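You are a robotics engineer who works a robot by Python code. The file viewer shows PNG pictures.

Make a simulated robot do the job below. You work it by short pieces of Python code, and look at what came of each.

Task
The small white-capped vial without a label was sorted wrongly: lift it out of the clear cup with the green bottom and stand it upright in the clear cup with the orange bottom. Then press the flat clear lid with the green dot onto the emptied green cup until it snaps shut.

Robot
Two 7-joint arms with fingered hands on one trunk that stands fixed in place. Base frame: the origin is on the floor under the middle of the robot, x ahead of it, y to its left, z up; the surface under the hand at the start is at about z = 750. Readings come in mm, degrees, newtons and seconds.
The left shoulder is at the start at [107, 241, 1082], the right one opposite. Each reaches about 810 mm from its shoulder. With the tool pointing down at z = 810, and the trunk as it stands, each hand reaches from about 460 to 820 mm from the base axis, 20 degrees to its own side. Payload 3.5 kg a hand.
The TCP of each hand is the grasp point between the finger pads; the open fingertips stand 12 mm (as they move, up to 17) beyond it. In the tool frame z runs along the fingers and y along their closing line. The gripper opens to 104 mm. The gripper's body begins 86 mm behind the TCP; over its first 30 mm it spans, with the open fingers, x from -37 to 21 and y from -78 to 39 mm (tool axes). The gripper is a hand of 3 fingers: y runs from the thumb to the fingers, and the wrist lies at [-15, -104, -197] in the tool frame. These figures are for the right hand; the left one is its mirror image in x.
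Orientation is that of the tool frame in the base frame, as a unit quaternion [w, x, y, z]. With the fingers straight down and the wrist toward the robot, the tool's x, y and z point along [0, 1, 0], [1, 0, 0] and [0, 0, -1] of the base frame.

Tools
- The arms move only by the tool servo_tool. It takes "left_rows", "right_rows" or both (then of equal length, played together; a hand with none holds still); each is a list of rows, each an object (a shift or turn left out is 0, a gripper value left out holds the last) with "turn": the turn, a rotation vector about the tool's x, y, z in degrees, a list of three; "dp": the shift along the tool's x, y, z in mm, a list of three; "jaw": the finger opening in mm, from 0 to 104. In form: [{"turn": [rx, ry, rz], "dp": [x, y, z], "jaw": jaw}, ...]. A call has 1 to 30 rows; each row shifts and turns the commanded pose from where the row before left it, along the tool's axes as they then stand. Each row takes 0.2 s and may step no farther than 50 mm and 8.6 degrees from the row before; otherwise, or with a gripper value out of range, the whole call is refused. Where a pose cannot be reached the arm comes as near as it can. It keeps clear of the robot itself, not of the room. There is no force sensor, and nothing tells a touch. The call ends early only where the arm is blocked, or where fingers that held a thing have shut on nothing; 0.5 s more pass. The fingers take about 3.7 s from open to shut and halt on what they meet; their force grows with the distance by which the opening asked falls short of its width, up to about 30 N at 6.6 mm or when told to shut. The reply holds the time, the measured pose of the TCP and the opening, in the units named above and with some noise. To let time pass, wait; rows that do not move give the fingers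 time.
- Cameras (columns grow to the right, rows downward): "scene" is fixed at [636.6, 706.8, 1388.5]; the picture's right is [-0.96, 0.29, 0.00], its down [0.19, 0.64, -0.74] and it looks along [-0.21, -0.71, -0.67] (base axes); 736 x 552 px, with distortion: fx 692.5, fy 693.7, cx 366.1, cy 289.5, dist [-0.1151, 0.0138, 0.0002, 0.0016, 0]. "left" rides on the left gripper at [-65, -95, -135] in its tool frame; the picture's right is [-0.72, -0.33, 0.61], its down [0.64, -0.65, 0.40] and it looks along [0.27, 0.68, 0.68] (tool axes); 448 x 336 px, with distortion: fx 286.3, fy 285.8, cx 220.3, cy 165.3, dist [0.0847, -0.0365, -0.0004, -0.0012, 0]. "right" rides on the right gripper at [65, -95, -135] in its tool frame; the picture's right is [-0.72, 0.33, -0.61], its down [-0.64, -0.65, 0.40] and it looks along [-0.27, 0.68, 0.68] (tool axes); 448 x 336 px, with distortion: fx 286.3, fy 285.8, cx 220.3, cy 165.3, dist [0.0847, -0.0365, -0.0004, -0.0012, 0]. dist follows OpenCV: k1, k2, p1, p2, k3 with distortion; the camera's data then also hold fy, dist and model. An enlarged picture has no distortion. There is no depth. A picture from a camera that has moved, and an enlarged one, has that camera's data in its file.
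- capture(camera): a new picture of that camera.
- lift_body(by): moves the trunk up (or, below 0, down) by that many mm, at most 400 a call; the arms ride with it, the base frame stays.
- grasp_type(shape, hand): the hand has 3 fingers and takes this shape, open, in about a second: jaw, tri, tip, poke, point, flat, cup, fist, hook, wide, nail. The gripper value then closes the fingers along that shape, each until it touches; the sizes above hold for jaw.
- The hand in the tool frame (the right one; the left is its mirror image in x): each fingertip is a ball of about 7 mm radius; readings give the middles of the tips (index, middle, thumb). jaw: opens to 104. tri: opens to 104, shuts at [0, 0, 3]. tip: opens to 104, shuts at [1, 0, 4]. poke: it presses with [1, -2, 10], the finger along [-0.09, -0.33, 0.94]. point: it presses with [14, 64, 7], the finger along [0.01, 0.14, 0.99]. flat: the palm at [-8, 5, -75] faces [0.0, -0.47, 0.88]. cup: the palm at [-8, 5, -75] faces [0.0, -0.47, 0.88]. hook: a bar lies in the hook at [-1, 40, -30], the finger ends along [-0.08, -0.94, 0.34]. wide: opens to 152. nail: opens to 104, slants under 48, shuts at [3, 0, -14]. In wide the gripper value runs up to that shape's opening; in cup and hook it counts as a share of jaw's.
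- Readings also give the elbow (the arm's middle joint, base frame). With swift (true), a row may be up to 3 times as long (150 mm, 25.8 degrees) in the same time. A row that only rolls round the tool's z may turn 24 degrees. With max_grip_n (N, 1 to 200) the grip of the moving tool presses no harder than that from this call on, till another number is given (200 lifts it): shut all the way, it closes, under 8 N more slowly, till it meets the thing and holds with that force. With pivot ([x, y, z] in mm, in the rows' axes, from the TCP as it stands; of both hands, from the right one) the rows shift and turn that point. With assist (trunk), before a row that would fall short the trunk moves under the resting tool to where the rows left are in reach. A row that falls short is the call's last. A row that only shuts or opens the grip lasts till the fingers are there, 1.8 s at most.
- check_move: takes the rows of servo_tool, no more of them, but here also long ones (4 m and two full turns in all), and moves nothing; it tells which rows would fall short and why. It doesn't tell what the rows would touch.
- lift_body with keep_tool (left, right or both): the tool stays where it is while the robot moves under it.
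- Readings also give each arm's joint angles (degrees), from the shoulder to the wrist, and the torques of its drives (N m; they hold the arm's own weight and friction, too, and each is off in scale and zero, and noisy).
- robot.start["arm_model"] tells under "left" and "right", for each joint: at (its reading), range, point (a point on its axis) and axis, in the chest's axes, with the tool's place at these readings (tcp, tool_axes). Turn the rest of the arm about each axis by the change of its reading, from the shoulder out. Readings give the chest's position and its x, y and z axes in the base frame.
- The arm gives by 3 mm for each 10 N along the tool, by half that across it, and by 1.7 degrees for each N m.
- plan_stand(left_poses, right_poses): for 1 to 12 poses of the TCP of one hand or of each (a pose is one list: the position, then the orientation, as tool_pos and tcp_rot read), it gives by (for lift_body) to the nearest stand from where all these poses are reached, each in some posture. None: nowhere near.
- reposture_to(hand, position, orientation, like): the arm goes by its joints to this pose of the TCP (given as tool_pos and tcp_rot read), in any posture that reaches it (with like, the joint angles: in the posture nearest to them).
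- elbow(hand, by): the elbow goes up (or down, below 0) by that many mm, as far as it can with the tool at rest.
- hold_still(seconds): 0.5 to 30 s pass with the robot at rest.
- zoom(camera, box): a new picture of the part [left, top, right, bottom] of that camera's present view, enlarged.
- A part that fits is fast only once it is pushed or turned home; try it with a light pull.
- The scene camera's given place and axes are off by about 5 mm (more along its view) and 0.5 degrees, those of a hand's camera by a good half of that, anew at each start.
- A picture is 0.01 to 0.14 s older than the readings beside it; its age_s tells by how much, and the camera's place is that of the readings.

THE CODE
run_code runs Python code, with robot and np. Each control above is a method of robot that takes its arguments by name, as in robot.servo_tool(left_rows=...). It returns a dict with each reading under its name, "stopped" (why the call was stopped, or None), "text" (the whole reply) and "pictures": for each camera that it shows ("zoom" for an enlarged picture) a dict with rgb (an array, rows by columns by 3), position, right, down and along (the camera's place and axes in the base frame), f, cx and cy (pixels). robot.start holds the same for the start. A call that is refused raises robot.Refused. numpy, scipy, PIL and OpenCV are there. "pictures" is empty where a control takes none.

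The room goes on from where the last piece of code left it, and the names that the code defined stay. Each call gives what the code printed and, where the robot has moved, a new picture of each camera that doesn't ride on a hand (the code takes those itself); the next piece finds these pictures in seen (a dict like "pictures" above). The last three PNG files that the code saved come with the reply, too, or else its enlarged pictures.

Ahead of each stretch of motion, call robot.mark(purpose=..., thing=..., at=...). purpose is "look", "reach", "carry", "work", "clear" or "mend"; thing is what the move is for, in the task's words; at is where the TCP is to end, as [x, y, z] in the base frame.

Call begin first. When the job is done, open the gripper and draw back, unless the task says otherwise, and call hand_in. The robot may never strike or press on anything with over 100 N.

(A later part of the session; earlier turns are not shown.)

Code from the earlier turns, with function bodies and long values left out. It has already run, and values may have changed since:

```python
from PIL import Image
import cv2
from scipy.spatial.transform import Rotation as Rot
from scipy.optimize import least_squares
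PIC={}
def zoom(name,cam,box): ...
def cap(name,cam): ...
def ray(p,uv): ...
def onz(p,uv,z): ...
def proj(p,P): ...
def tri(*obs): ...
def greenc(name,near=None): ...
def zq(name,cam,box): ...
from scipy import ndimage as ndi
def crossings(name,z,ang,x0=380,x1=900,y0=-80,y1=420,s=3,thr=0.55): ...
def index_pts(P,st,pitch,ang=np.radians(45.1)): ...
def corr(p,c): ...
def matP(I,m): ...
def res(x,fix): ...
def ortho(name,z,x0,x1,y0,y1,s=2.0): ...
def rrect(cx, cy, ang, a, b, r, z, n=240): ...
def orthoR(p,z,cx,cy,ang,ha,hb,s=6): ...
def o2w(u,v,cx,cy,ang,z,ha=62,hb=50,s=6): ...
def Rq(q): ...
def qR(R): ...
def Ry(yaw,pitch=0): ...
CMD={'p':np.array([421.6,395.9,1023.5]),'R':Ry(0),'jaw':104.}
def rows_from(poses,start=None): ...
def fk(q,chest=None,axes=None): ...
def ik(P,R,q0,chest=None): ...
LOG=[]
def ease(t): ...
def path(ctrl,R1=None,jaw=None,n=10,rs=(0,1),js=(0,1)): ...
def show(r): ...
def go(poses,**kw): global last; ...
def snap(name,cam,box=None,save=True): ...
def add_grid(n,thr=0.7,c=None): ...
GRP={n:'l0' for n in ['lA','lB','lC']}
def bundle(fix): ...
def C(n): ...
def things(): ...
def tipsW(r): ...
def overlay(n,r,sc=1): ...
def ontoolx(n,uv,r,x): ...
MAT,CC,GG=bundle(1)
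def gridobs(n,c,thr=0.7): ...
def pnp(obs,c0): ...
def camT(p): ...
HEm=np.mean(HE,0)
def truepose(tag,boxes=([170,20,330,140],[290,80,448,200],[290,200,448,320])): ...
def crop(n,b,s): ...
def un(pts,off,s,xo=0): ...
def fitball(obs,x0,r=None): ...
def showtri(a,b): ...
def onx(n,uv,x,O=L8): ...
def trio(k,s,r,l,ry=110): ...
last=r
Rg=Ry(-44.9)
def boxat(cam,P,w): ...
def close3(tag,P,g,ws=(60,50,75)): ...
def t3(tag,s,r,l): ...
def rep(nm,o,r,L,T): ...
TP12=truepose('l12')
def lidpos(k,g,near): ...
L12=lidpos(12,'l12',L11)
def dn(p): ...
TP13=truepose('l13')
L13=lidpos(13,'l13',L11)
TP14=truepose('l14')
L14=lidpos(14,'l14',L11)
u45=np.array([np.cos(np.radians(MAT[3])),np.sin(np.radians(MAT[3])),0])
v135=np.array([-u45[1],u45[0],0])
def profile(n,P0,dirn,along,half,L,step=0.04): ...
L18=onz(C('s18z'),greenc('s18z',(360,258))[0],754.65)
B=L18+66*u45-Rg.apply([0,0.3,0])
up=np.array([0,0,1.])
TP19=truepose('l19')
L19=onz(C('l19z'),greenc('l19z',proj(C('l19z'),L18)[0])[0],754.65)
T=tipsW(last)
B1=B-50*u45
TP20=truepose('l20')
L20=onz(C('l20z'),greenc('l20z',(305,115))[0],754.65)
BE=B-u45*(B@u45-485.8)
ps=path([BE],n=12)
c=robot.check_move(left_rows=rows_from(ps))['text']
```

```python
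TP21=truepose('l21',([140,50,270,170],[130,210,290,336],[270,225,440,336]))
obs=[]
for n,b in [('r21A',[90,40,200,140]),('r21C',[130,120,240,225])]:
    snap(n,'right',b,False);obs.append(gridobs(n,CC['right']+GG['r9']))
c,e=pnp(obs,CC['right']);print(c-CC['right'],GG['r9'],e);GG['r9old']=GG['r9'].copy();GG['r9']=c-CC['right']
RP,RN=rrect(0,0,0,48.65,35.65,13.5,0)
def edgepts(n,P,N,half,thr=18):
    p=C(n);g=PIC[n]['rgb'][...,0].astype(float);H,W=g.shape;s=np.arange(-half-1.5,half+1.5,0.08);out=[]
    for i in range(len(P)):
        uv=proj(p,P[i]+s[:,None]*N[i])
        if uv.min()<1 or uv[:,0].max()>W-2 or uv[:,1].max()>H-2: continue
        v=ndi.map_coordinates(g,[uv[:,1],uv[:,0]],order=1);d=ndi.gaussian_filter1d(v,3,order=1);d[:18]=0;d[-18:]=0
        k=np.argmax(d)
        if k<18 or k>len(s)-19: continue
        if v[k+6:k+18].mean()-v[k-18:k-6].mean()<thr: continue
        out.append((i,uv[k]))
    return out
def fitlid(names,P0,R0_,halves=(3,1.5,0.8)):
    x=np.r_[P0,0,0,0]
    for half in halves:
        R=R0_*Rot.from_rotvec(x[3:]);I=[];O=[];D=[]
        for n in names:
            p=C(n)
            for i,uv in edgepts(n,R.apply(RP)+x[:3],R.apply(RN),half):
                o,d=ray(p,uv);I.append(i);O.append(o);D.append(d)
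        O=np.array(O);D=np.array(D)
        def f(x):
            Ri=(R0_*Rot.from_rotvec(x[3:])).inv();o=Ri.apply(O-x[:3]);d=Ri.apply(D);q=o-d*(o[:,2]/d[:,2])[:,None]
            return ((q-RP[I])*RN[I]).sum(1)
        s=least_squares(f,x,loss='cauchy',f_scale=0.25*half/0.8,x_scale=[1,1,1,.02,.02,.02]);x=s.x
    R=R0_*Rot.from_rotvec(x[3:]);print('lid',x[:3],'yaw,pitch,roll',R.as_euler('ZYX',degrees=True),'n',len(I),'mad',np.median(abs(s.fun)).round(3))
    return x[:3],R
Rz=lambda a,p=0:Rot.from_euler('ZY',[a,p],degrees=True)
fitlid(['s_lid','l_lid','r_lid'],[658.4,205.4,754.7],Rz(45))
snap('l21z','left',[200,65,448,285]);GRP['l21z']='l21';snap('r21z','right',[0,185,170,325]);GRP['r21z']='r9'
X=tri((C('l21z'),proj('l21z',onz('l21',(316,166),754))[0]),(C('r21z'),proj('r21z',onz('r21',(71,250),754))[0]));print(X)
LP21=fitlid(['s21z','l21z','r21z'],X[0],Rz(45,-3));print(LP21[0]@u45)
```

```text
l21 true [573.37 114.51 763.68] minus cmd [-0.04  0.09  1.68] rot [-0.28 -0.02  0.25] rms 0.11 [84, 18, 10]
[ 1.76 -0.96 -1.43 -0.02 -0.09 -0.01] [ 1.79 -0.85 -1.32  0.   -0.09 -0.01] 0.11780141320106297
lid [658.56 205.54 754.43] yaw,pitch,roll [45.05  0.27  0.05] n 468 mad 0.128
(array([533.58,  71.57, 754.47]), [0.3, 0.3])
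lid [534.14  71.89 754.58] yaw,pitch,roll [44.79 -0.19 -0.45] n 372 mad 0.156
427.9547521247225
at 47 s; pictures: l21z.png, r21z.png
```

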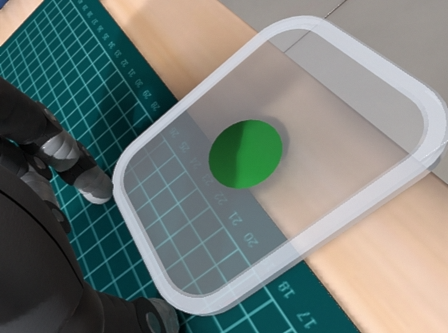

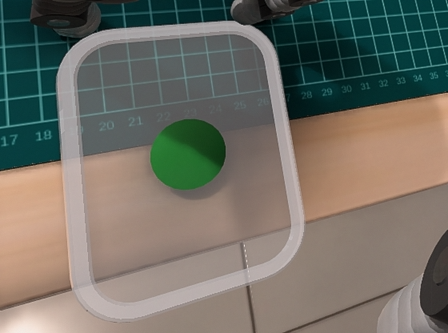

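```python
G=np.array([533.6,71.5,0])-Rg.apply([0.7,0.3,0]);G[2]=762
robot.mark(purpose='reach',thing='flat clear lid with the green dot',at=[float(G[0]),float(G[1]),757])
ps=path([CMD['p']+up*15+u45*2,G+up*16,G],Rg,91,n=11,js=(0.05,0.72))
print([(round(P@u45),round(P[2]),j) for P,_,j in ps])
c=robot.check_move(left_rows=rows_from(ps))['text'];assert c.startswith('every'),c
r=go(ps)
snap('l22z','left',[90,80,370,336]);snap('s22z','scene',[225,265,355,370]);snap('r22z','right',[0,185,170,325]);GRP['r22z']='r9'
```

```text
[(486, 764, np.float64(52.5033921302578)), (485, 768, np.float64(58.066485753052916)), (480, 773, np.float64(63.62957937584804)), (471, 776, np.float64(69.19267299864315)), (462, 777, np.float64(74.75576662143827)), (451, 777, np.float64(80.31886024423338)), (442, 776, np.float64(85.8819538670285)), (433, 773, np.float64(91.0)), (428, 768, np.float64(91.0)), (427, 764, np.float64(91.0)), (427, 762, np.float64(91.0))]
t 50.0 stopped None pos [532.6, 73.3, 761.3] err [-0.29  2.08 -0.7 ] roterr [-0.15  0.06  0.33] w 88.9
  tips [[0.8, 51.5, 3.6], [9.1, -4.1, -48.4], [0.2, -52.5, 2.9]] elbow [389.8, 400.1, 1067.3] chest [130.3, -0.5, 987.2]
  q [-44.7, 143.3, 57.7, 122.2, 65.4, -37.8, 54.1] tau [10.24, 1.65, 4.93, -0.5, -0.3, 0.42, 0.04]
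at 50 s; pictures: scene, l22z.png, s22z.png, r22z.png
```

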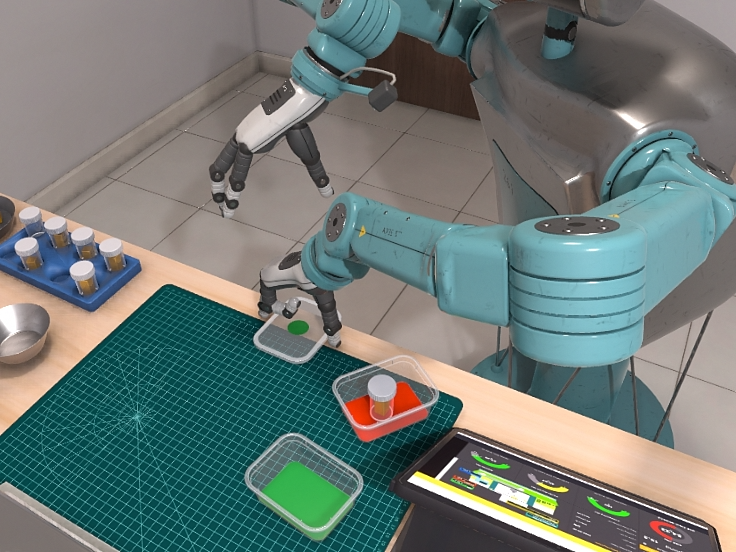

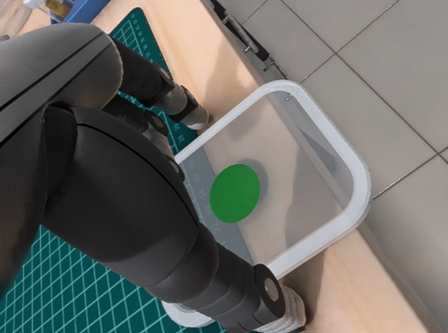

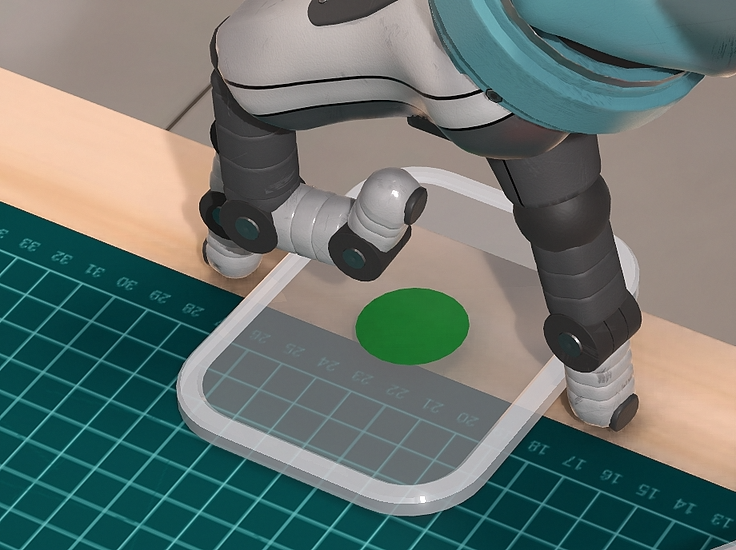

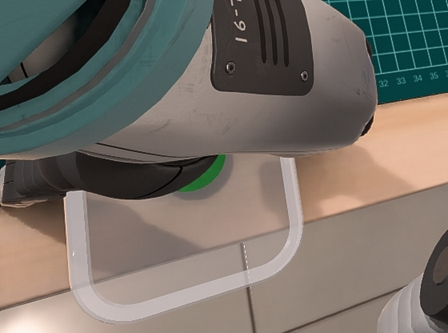

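```python
def setleft(tag,n,P,R):
    o=P+R.apply(HEm[:3]);M=(R*Rot.from_rotvec(np.radians(HEm[3:]))).as_matrix()
    o0,M0=camT(corr(n,np.zeros(6)))
    GG[tag]=np.r_[M0.T@(o-o0),np.degrees(Rot.from_matrix(M0.T@M).as_rotvec())]-CC['left'];GRP[n]=tag
def dotmono(n,near):
    # centre and normal of the 28 mm dot from one picture
    return greenc(n,proj(C(n),near)[0])
LP22=fitlid(['s22z','r22z'],[533.6,71.5,754.2],Rz(45,-3.5));print(LP22[0]@u45)
setleft('l22','l22z',CMD['p']+[0,0.5,0.3],Rg*Rot.from_rotvec(np.radians([-.15,-.05,.3])))
X=tri((C('l22z'),dotmono('l22z',LP22[0])[0]),(C('s22z'),dotmono('s22z',LP22[0])[0]));print(X,X[0]@u45,Rg.inv().apply(X[0]-CMD['p']))
print(onz(C('s22z'),dotmono('s22z',LP22[0])[0],754.15))
fitlid(['s22z','r22z','l22z'],X[0],Rz(45,-3.5))
T=tipsW(last);close3('22i',T[0]+[0,0,5],'l22');close3('22t',T[2]+[0,0,5],'l22')
def two(k):
    a=np.vstack([np.array(Image.open(f'{k}i.png')),np.array(Image.open(f'{k}t.png'))]);Image.fromarray(np.hstack([a[:,:736],a[:,1408:]])).save('o.png')
two(22)
```

```text
lid [533.8   71.54 754.53] yaw,pitch,roll [44.89 -2.61  0.43] n 177 mad 0.087
427.46126038531577
(array([533.89,  70.61, 754.03]), [0.3, 0.3]) 426.8672199489388 [0.27 1.13 7.97]
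[533.76  71.08 754.15]
lid [533.22  71.9  756.2 ] yaw,pitch,roll [44.46 -0.51  0.48] n 265 mad 0.283
at 50 s; pictures: o.png
```

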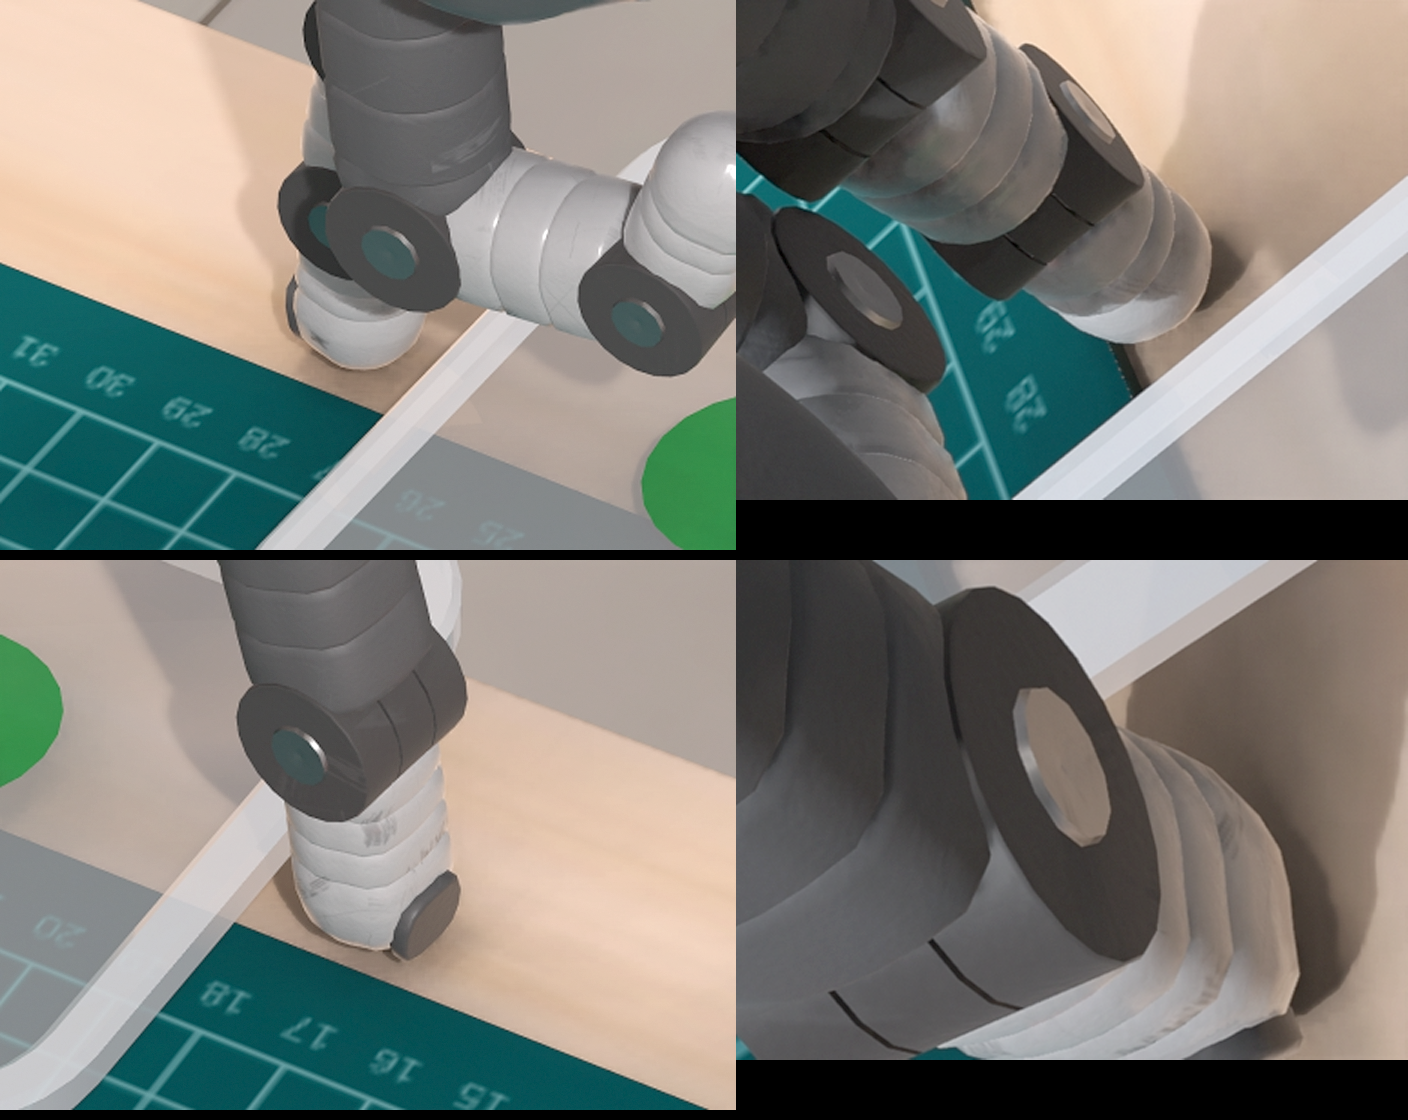

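```python
G2=G-0.5*u45+Rg.apply([0,0.3,0]);G2[2]=755.8
ps=path([G2],n=3);ps[0]=(ps[0][0],Rg,85)
ps+=[(G2,Rg,None),(G2,Rg,72),(G2,Rg,None)]
r=go(ps,max_grip_n=7)
T=tipsW(LOG[-2]);close3('23i',T[0]+[0,0,5],'l23');close3('23t',T[2]+[0,0,5],'l23');two(23)
snap('l23z','left',[90,80,370,336]);snap('s23z','scene',[225,265,355,370])
```

```text
t 52.0 stopped None pos [533.1, 70.5, 761.9] err [ 0.35 -0.15  6.1 ] roterr [-0.3   0.12  0.18] w 76.6
  tips [[0.9, 46.2, 4.0], [9.4, -4.4, -54.2], [0.1, -48.3, 2.7]] elbow [390.2, 398.9, 1069.1] chest [130.0, -0.4, 987.2]
  q [-45.0, 143.7, 57.7, 122.0, 64.8, -37.8, 54.8] tau [7.59, 1.92, 2.58, 0.06, -0.05, -0.14, -0.06]
at 52 s; pictures: scene, o.png, l23z.png, s23z.png
```

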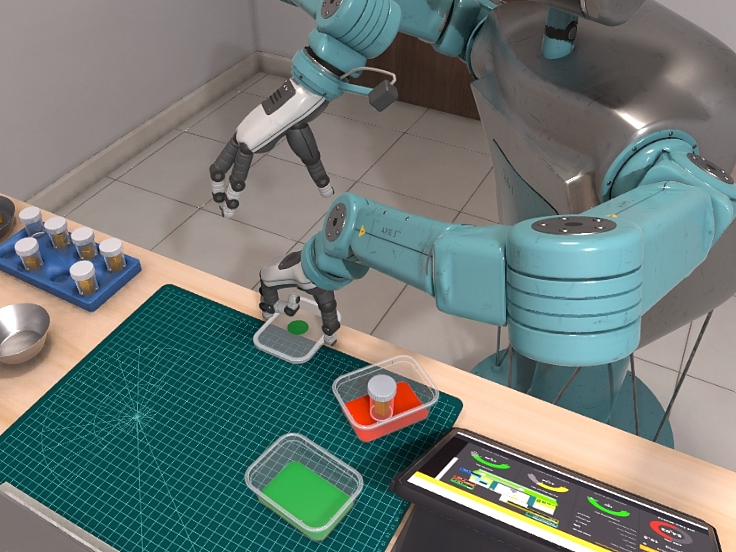

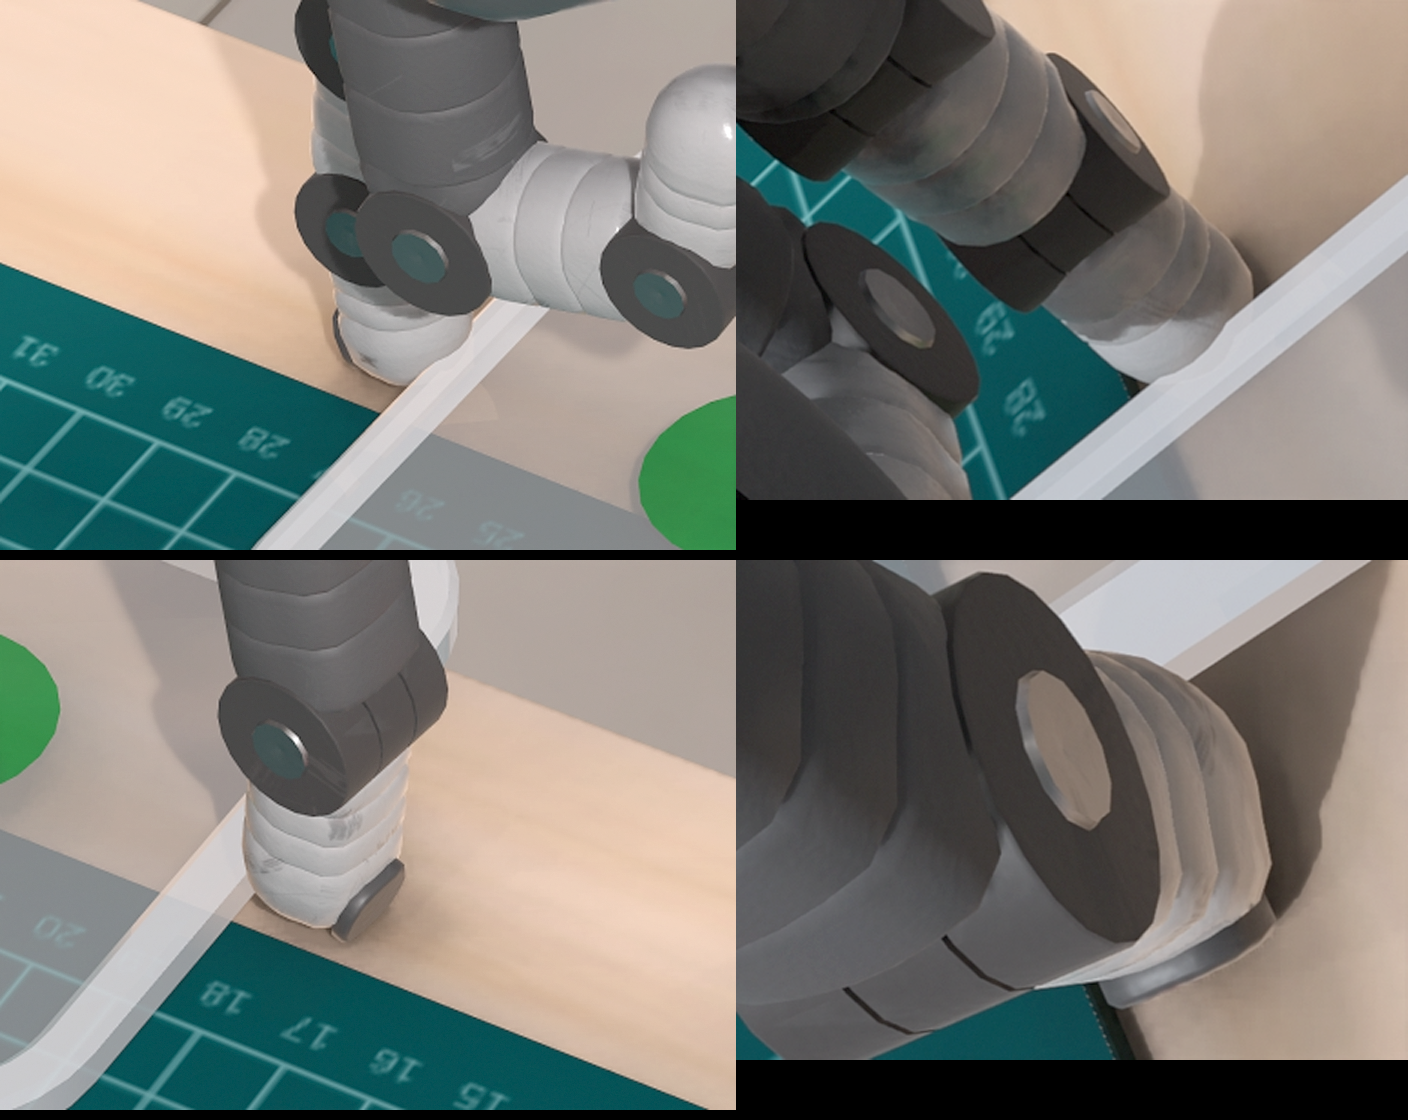

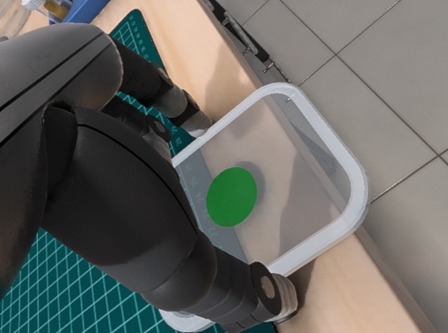

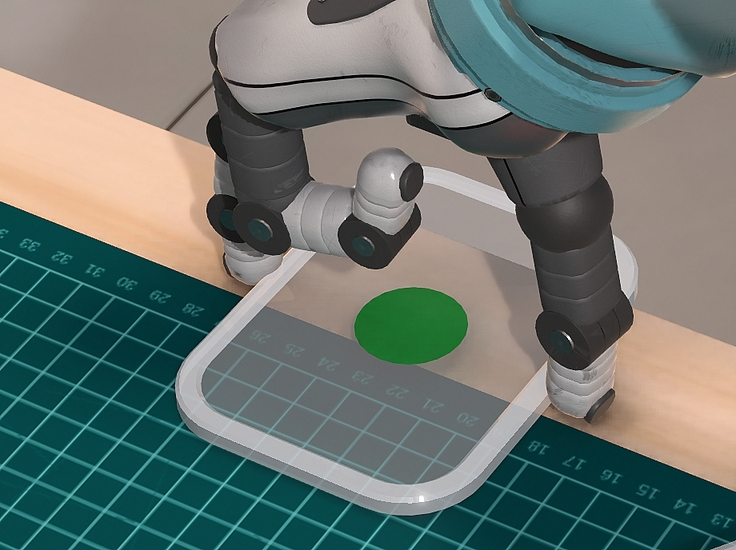

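```python
def shift(a,b,box):
    A=PIC[a]['rgb'][box[1]:box[3],box[0]:box[2]].mean(2).astype(np.float32);Bm=PIC[b]['rgb'][box[1]:box[3],box[0]:box[2]].mean(2).astype(np.float32)
    w=np.eye(2,3,dtype=np.float32);cv2.findTransformECC(A,Bm,w,cv2.MOTION_TRANSLATION);return w[:,2]
print(shift('s22z','s23z',(260,10,430,100)),PIC['s23z']['f'])
def toolcam(n):
    p=dict(PIC[n]);M=Rot.from_rotvec(np.radians(HEm[3:])).as_matrix();p['position']=HEm[:3].copy();p['right'],p['down'],p['along']=M.T;return p
def dotfit(n,near=(0,0,8),free=False):
    p=toolcam(n);im=PIC[n]['rgb'].astype(float);g=(im[...,1]-0.5*(im[...,0]+im[...,2]))
    x=np.r_[near,0,0]
    for half in (8,2,1):
        R=Rot.from_rotvec([x[3],x[4],0]);t=np.linspace(0,2*np.pi,90,endpoint=False);N=R.apply(np.c_[np.cos(t),np.sin(t),0*t]);s=np.arange(-half,half,0.05);D=[]
        for nn in N:
            uv=proj(p,x[:3]+(14+s[:,None])*nn);v=ndi.map_coordinates(g,[uv[:,1],uv[:,0]],order=1)
            a,b=v[:6].mean(),v[-6:].mean()
            if a-b<25: continue
            k=np.argmax(v<(a+b)/2);D.append(ray(p,uv[k])[1])
        D=np.array(D)
        def f(x):
            Ri=Rot.from_rotvec([x[3],x[4],0]).inv();o=Ri.apply(HEm[:3]-x[:3]);d=Ri.apply(D);q=o-d*(o[2]/d[:,2])[:,None]
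            return np.linalg.norm(q,axis=1)-14
        x=least_squares(f,x,loss='cauchy',f_scale=0.2).x
    return np.r_[x[:3],np.degrees(x[3:])]
print(dotfit('l13d'),TP13[1].inv().apply(L13-TP13[0]));print(dotfit('l14d'),TP14[1].inv().apply(L14-TP14[0]));print(dotfit('l12d'),TP12[1].inv().apply(L12-TP12[0]))
DB=[178,183,298,273]
snap('l23d','left',DB);print(dotfit('l23d'))
L23=onz(C('s23z'),dotmono('s23z',LP22[0])[0],754.2)
R23=Rg*Rot.from_rotvec(np.radians([-.28,0,.3]))
o,d=ray(toolcam('l23d'),greenc('l23d',(224,168))[0])
for zt in (7.0,7.5):
    q=o+d*(zt-o[2])/d[2];P23=L23-R23.apply(q);setleft('l23','l23i',P23,R23);print(zt,q,P23)
    i23=[('s23i',[(343,345),(358,367),(382,381),(405,385),(470,330)]),('l23i',un([(1112,368),(1145,382),(1252,295),(1250,275),(1236,247)],(0,0),1.5,736))]
    t23=[('s23t',dn([(245,870),(256,896),(278,914),(305,925),(325,927),(406,835)])),('l23t',un(dn([(1187,678),(1229,717),(1256,770),(1267,828),(1271,867)]),(0,0),1.5,736))]
    rep('i',i23,7,L23,(P23,R23));rep('t',t23,8.24,L23,(P23,R23))
```

```text
[-0.92 -1.24] 3613.5
[ 0.74  1.04  7.89  0.35 -0.05] [0.62 0.61 8.08]
[ 0.47  1.02  7.95  0.4  -0.06] [0.35 0.65 8.23]
[ 0.6  -0.01  7.07  0.31 -0.1 ] [ 0.49 -0.4   7.35]
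[  1.5    0.77   6.23  68.59 356.09]
7.0 [1.57 0.49 7.  ] [532.52  70.11 761.2 ]
i [566.68  37.02 755.66] 7 0.12 bottom -2.2 lid [-0.9  47.02 -1.46] tool [ 0.92 47.52  5.77]
t [499.7  104.53 756.74] 8.24 0.23 bottom -2.36 lid [ -0.35 -48.07  -2.54] tool [  0.97 -47.57   4.22]
7.5 [1.8  0.81 7.5 ] [532.13  70.17 761.7 ]
i [566.69  36.97 755.65] 7 0.14 bottom -2.21 lid [-0.92 47.06 -1.45] tool [ 1.13 47.88  6.28]
t [499.66 104.55 756.7 ] 8.24 0.21 bottom -2.4 lid [ -0.36 -48.12  -2.5 ] tool [  1.18 -47.3    4.77]
at 52 s; pictures: l23d.png
```

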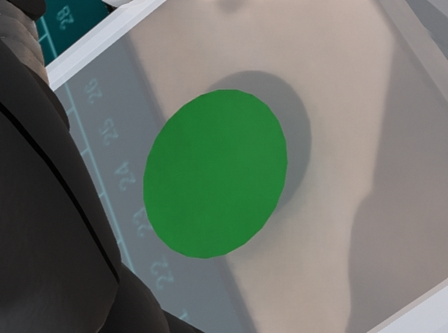

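```python
def dotfit(n,near=(1.5,0.7,7)):
    p=toolcam(n);im=PIC[n]['rgb'].astype(float);g=(im[...,1]-0.5*(im[...,0]+im[...,2]))
    o,d=ray(p,greenc(n,proj(p,near)[0])[0]);x=np.r_[o+d*(near[2]-o[2])/d[2],0,0]
    for half in (3,1.2,1):
        R=Rot.from_rotvec([x[3],x[4],0]);t=np.linspace(0,2*np.pi,180,endpoint=False);N=R.apply(np.c_[np.cos(t),np.sin(t),0*t]);s=np.arange(-half,half,0.02);D=[]
        for nn in N:
            uv=proj(p,x[:3]+(14+s[:,None])*nn);v=ndi.map_coordinates(g,[uv[:,1],uv[:,0]],order=1)
            a,b=v[:12].mean(),v[-12:].mean()
            if a-b<25: continue
            k=np.argmax(v<(a+b)/2);D.append(ray(p,uv[k])[1])
        D=np.array(D)
        def f(x):
            Ri=Rot.from_rotvec([x[3],x[4],0]).inv();o=Ri.apply(HEm[:3]-x[:3]);d=Ri.apply(D);q=o-d*(o[2]/d[:,2])[:,None]
            return np.linalg.norm(q,axis=1)-14
        x=least_squares(f,x,loss='soft_l1',f_scale=0.2,x_scale=[1,1,1,.01,.01],bounds=([-99,-99,-99,-.6,-.6],[99,99,99,.6,.6])).x
    return np.r_[x[:3],np.degrees(x[3:])]
print(dotfit('l13d'),dotfit('l23d'),greenc('l23d',(224,168)))
robot.mark(purpose='carry',thing='flat clear lid with the green dot',at=[582,315,799])
r=go(path([[G2[0]+1,G2[1]+1,771]],n=4),max_grip_n=5)
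snap('l24d','left',DB,False);print(dotfit('l24d'),greenc('l24d',(224,168)))
snap('l24z','left',[90,80,370,336]);snap('s24z','scene',[225,265,355,370])
```

```text
[ 0.81  1.14  8.04  0.33 -0.07] [1.57 0.88 6.4  0.48 2.57] ((214.80889892578125, 173.39161682128906), (135.3098602294922, 172.09515380859375), 23.875381469726562)
t 53.4 stopped stopped in row 4 (left hand): the held thing left the tool; the commanded pose is now the measured one pos [533.3, 73.0, 771.7] err [-0.45  1.35  0.7 ] roterr [-0.15  0.06  0.33] w 69.6
  tips [[0.1, 42.3, 3.9], [9.4, -3.7, -51.7], [-0.3, -43.1, 2.3]] elbow [389.1, 403.9, 1070.9] chest [130.6, -0.5, 986.7]
  q [-44.2, 142.6, 59.4, 122.2, 68.1, -39.1, 51.9] tau [10.46, 1.01, 5.34, -0.64, -0.27, 0.44, 0.04]
[ 0.88  6.21 17.21  0.31  2.53] ((242.18675231933594, 161.94580078125), (129.4800262451172, 161.08529663085938), 24.890357971191406)
at 53 s; pictures: scene, l24z.png, s24z.png
```

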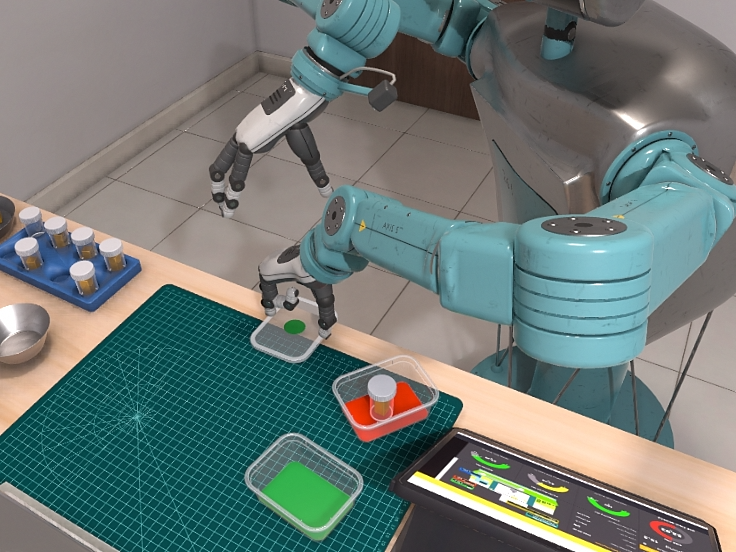

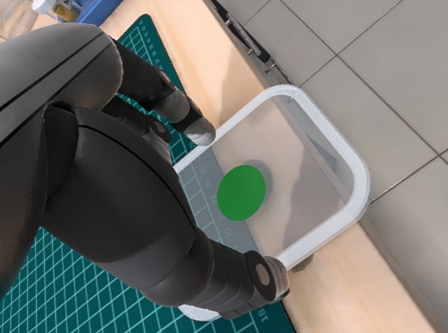

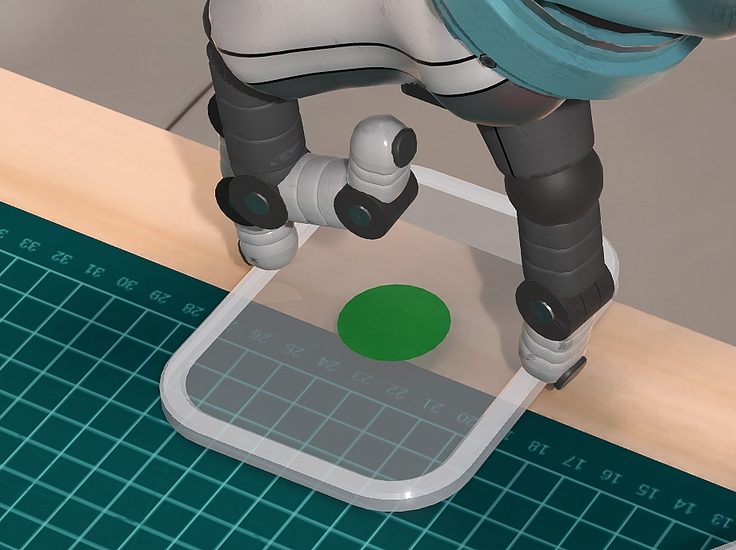

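```python
CMD['p']=CMD['p']+[0,0.3,0.3];CMD['jaw']=70
L24=onz(C('s24z'),dotmono('s24z',LP22[0])[0],754.3);print(L24,L24@u45,Rg.inv().apply(L24-CMD['p']))
snap('r24z','right',[0,185,170,325],False);GRP['r24z']='r9'
LP24=fitlid(['s24z','r24z'],L24,Rz(45,-2.5))
# table edge near the lid
for n,uv in [('s24z',(680,300)),('s24z',(100,109)),('l21z',(381,232)),('l21z',(225,55)),('r21z',(20,312)),('r21z',(350,207))]: print(n,onz(C(n),uv,MAT[2]-2)@u45)
snap('sT','scene',[335,315,395,360]);snap('lT','left',[300,210,448,330])
print(last['right_tool_pos'],last['right_tcp_rot'])
RR=Rq(last['right_tcp_rot'])
Ge=L24-47*u45
W=[(np.r_[(L24+64*u45)[:2],765],-44.9),(np.r_[(L24+27*u45)[:2],763],-38.5),(np.r_[Ge[:2],782],-38.5),(np.r_[Ge[:2],752],-38.5),(np.r_[(Ge+40*u45)[:2],770],-38.5),([596,296,820],35.5),([596,296,795],35.5)]
rr_=[{'dp':[float(v) for v in RR.inv().apply([0,-110,70])]}]+[{'dp':[0,0,0]}]*(len(W)-1)
print(robot.check_move(left_rows=rows_from([(P,Ry(y),None) for P,y in W]),right_rows=rr_)['text'])
```

```text
[537.82  68.66 754.3 ] 428.2670246585289 [ 0.54  5.2  17.  ]
lid [537.8   69.25 754.79] yaw,pitch,roll [46.33 -2.65  0.26] n 169 mad 0.098
s24z 383.4674520740863
s24z 392.58177141462943
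l21z 412.56960205059755
l21z 406.78874295683556
r21z 387.3105831494008
r21z 391.4385888151221
[537.8, 28.9, 929.1] [0.0, 0.707, 0.707, 0.002]
every row is in reach
left fingertips at the last pose, as now bent (base frame): [[631.0, 320.0, 791.0], [589.0, 302.0, 847.0], [562.0, 271.0, 792.0]]
right fingertips at the last pose, as now bent (base frame): [[595.0, -74.0, 997.0], [596.0, -91.0, 996.0], [478.0, -80.0, 997.0]]
at 53 s; pictures: scene, sT.png, lT.png
```

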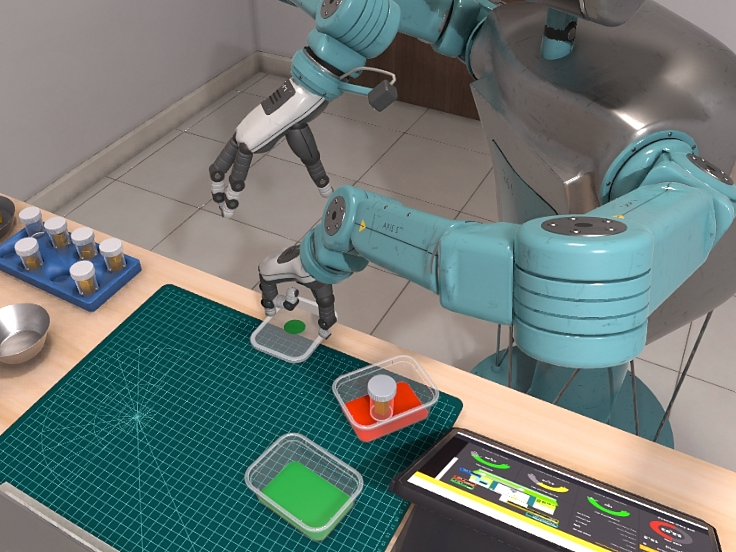

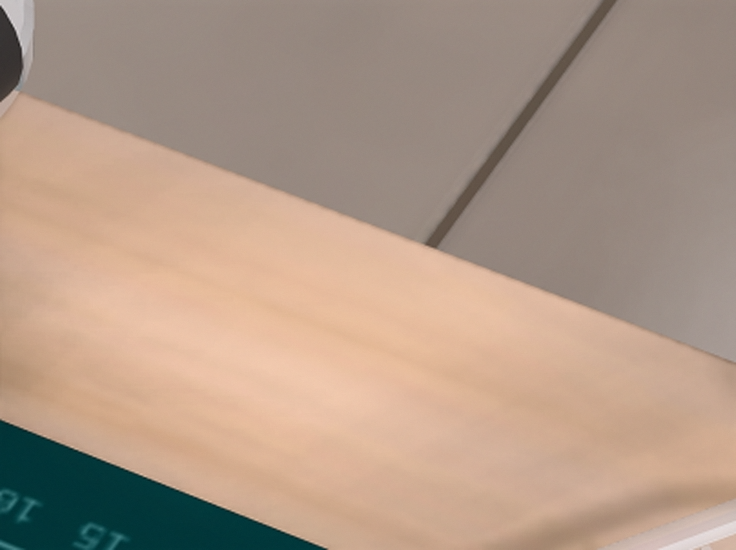

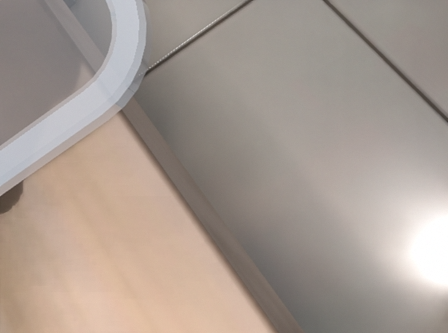

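```python
R24=Rg*Rot.from_rotvec(np.radians([-.15,-.05,.3]));P24=L24-R24.apply([0.75,5.8,17.4]);print(P24,CMD['p'])
setleft('l24','lT',P24,R24)
zt=MAT[2]-2
for n,uv in [('sT',(20,92)),('sT',(432,247)),('sT',(730,361)),('lT',(125,115)),('lT',(200,225)),('lT',(272,330))]: 
    P=onz(C(n),uv,zt);print(n,round(P@u45,2),round(P@v135,1))
for n,v in [('r21z',-385),('s24z',-265),('l21z',-275)]:
    P0=u45*390+v135*v+up*zt;s,pr=profile(n,P0,u45,v135,6,3,0.75);print(n,dict(zip((390+s).round(1).tolist(),pr[:,0].round(0).tolist())))
print(L24@v135)
```

```text
[533.18  72.29 771.69] [533.75  71.95 771.3 ]
sT 391.42 -291.3
sT 391.23 -241.6
sT 391.34 -206.7
lT 389.89 -290.7
lT 390.24 -269.2
lT 390.46 -252.3
r21z {384.0: 140.0, 384.8: 140.0, 385.5: 140.0, 386.2: 139.0, 387.0: 139.0, 387.8: 138.0, 388.5: 137.0, 389.2: 138.0, 390.0: 127.0, 390.8: 150.0, 391.5: 177.0, 392.2: 180.0, 393.0: 178.0, 393.8: 178.0, 394.5: 178.0, 395.2: 178.0}
s24z {384.0: 151.0, 384.8: 151.0, 385.5: 151.0, 386.2: 151.0, 387.0: 151.0, 387.8: 151.0, 388.5: 151.0, 389.2: 151.0, 390.0: 151.0, 390.8: 152.0, 391.5: 197.0, 392.2: 210.0, 393.0: 211.0, 393.8: 212.0, 394.5: 213.0, 395.2: 213.0}
l21z {384.0: 0.0, 384.8: 0.0, 385.5: 0.0, 386.2: 0.0, 387.0: 0.0, 387.8: 0.0, 388.5: 0.0, 389.2: 0.0, 390.0: 0.0, 390.8: 0.0, 391.5: 0.0, 392.2: 0.0, 393.0: 0.0, 393.8: 0.0, 394.5: 23.0, 395.2: 46.0}
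-332.49281409786363
at 53 s; pictures: none, as the robot has not moved
```

```python
CMD['p']=np.array([533.4,72.1,771.4])
def ex(a): return np.array([np.cos(np.radians(a)),np.sin(np.radians(a)),0])
a0,a1=46.3,51.4
B=L24+65*ex(a0)-Ry(a0-90).apply([0,0.8,0]);B[2]=763
ps=path([CMD['p']+up*8+u45*4,B+up*17+u45*2,B],Ry(a0-90),50,n=8,js=(0.1,0.7))
D=L24@u45-398.5
Lc=L24.copy();prev=0
for t in np.arange(1,8)/7:
    d=ease(t)*(D+7.5);w=max(0,d-7.5)/D;a=a0+(a1-a0)*w
    Lc=Lc-ex(a)*(w-prev)*D;prev=w
    P=Lc+(57.5+max(0,7.5-d))*ex(a)-Ry(a-90).apply([0,0.8,0]);P[2]=763-0.7*ease(t)
    ps.append((P,Ry(a-90),None))
print([(round(P@u45),round(P[2])) for P,_,j in ps],Lc@u45)
tt=ease(np.clip(np.arange(len(ps)+1)/9,0,1))
rr_=[{'dp':[float(v) for v in RR.inv().apply(np.array([0,-110,70])*k)]} for k in np.diff(tt)]
c=robot.check_move(left_rows=rows_from(ps),right_rows=rr_)['text'];assert c.startswith('every'),c
robot.mark(purpose='mend',thing='flat clear lid with the green dot',at=[float(v) for v in ps[-1][0]])
r=go(ps,right_rows=rr_,max_grip_n=10)
snap('l25','left');snap('s25z','scene',[225,260,375,375]);snap('r25','right')
```

```text
[(430, 774), (438, 777), (450, 779), (464, 780), (478, 779), (489, 774), (493, 766), (493, 763), (491, 763), (486, 763), (479, 763), (471, 763), (463, 762), (458, 762), (456, 762)] 398.5929315353891
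t 56.9 stopped None pos [554.9, 93.3, 764.4] err [1.19 1.8  2.1 ] roterr [0.16 0.2  0.47] w 49.5
  tips [[0.0, 31.9, 3.3], [9.0, -3.0, -46.6], [0.1, -32.5, 3.0]] elbow [386.6, 408.6, 1071.9] chest [130.5, -0.3, 986.7]
  q [-44.4, 141.7, 57.5, 119.8, 66.1, -39.9, 55.6] tau [8.34, 2.92, 4.56, 0.55, 0.08, 0.44, 0.09]
at 57 s; pictures: scene, l25.png, s25z.png, r25.png
```

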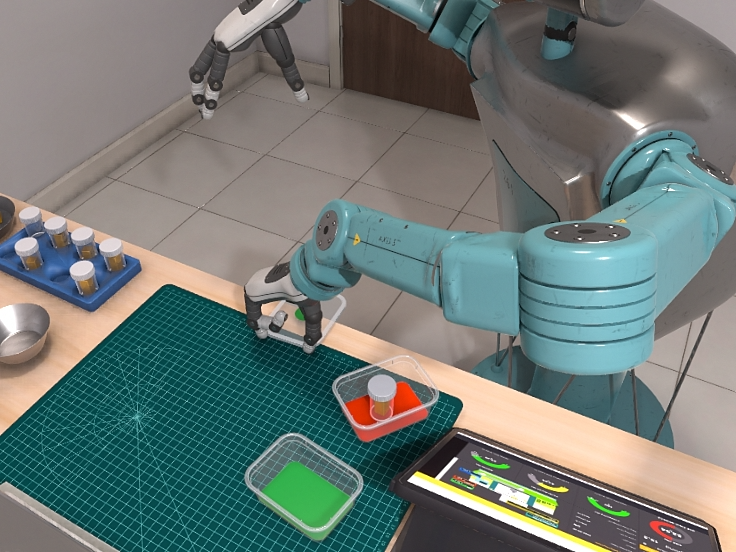

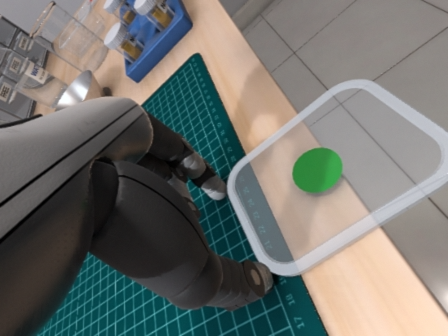

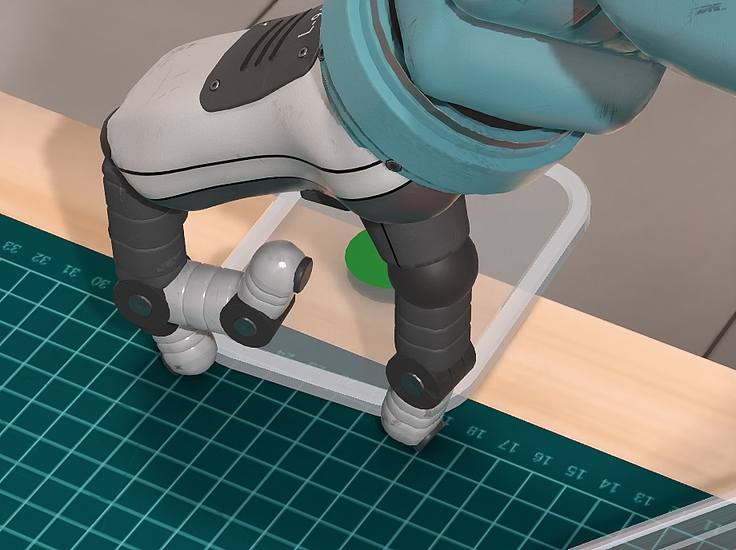

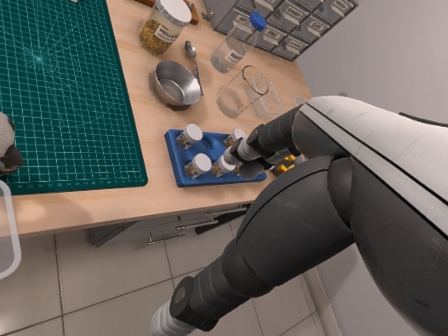

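```python
TP25=truepose('l25',([140,50,270,170],[100,210,260,336],[180,250,300,336]))
snap('l25d','left',[258,125,378,215],False);GRP['l25d']='l25'
d=dotfit('l25d',(-57,0.5,11));print(d)
snap('l25z','left',[200,65,448,285]);GRP['l25z']='l25'
L25=onz(C('l25d'),greenc('l25d',(224,168))[0],753.0);print(L25,L25@u45,TP25[0]+TP25[1].apply(d[:3]))
LP25=fitlid(['s25z','l25z'],L25,Rz(51,-2.5))
Image.fromarray(np.hstack([orthoR(C(n),753,L25[0],L25[1],51.4,62,50,6) for n in ['s25z','l25z']])).save('o.png')
```

```text
l25 true [554.13  92.83 763.87] minus cmd [0.42 1.33 1.57] rot [0.11 0.18 0.5 ] rms 0.11 [66, 33]
[-57.46   1.57  10.93  -0.37   2.23]
[518.11  47.7  753.  ] 399.5004182268687 [519.11  47.3  752.76]
lid [518.54  47.6  752.85] yaw,pitch,roll [50.1  -2.86 -1.02] n 221 mad 0.111
at 57 s; pictures: l25z.png, o.png
```

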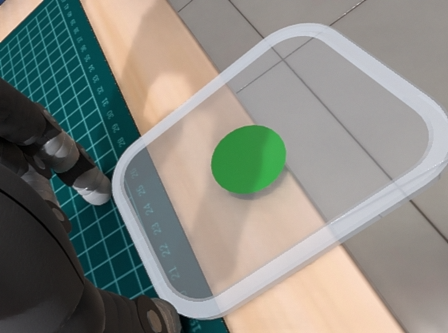

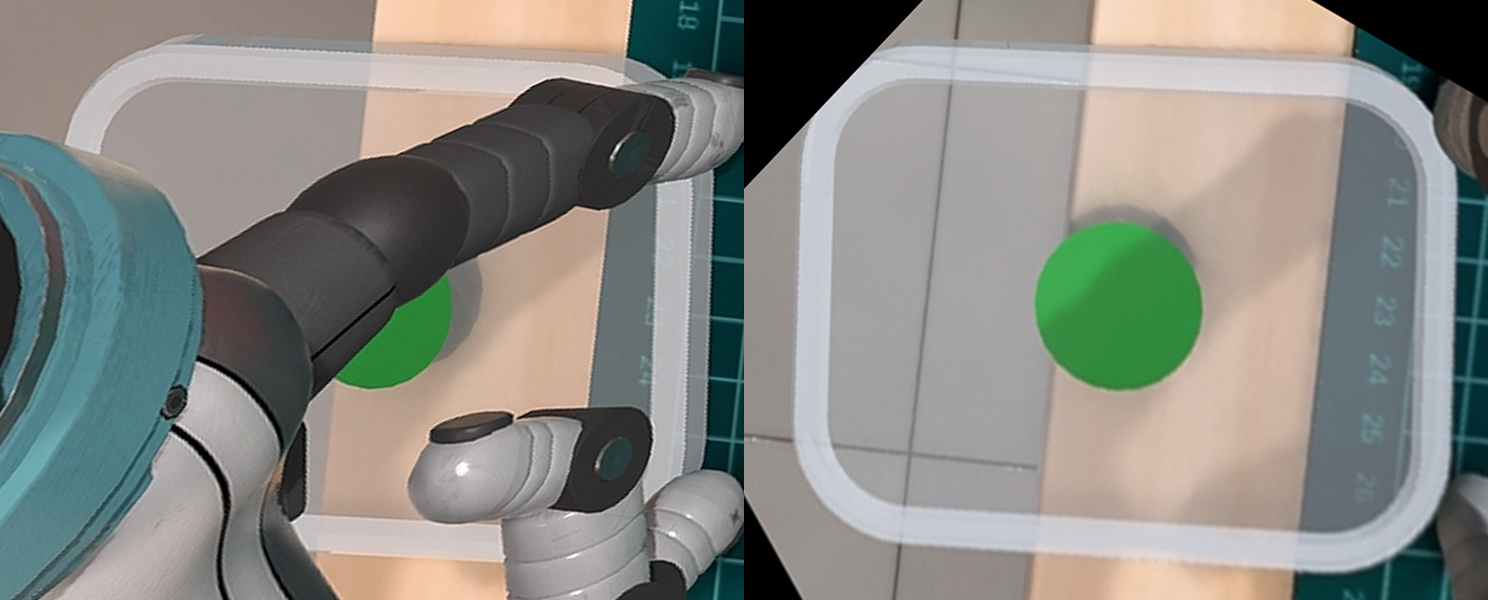

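```python
L25=np.array([518.5,47.5,752.9]);aL=49.9
Rh=Ry(aL-90+0.4,-0.6)
H=L25-22*ex(aL)-Rh.apply([0.9,0.3,0])-np.array([0,0.7,0]);H[2]=754.5
ps=path([CMD['p']+up*13+u45*2,H+up*22,H+up*10,H],Rh,92,n=12,js=(0.05,0.68))
print([(round(P@u45,1),round(P[2]),None if j is None else round(j)) for P,_,j in ps])
c=robot.check_move(left_rows=rows_from(ps))['text'];assert c.startswith('every'),c
robot.mark(purpose='reach',thing='flat clear lid with the green dot',at=[float(v) for v in H])
r=go(ps)
snap('l26z','left',[90,80,370,336]);snap('s26z','scene',[235,255,365,360])
T=tipsW(last);close3('26i',T[0]+[0,0,5],'l26');close3('26t',T[2]+[0,0,5],'l26');two(26)
```

```text
[(np.float64(455.7), 764, 52), (np.float64(452.9), 769, 58), (np.float64(445.4), 773, 63), (np.float64(435.0), 775, 69), (np.float64(423.0), 776, 74), (np.float64(410.3), 776, 80), (np.float64(397.5), 776, 86), (np.float64(385.6), 775, 91), (np.float64(376.3), 771, 92), (np.float64(376.3), 762, 92), (np.float64(376.3), 757, 92), (np.float64(376.3), 754, 92)]
t 59.8 stopped None pos [503.8, 29.5, 755.8] err [0.28 0.03 1.3 ] roterr [ 0.14 -0.09  0.24] w 94.6
  tips [[0.2, 52.4, 3.7], [9.0, -3.0, -46.6], [0.3, -54.5, 3.0]] elbow [416.5, 380.1, 1010.5] chest [131.3, -0.5, 986.2]
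  q [-60.7, 146.8, 75.8, 126.7, 54.9, -58.4, 66.0] tau [10.17, 0.86, 5.23, 0.39, -0.48, 0.39, 0.04]
at 60 s; pictures: scene, l26z.png, s26z.png, o.png
```

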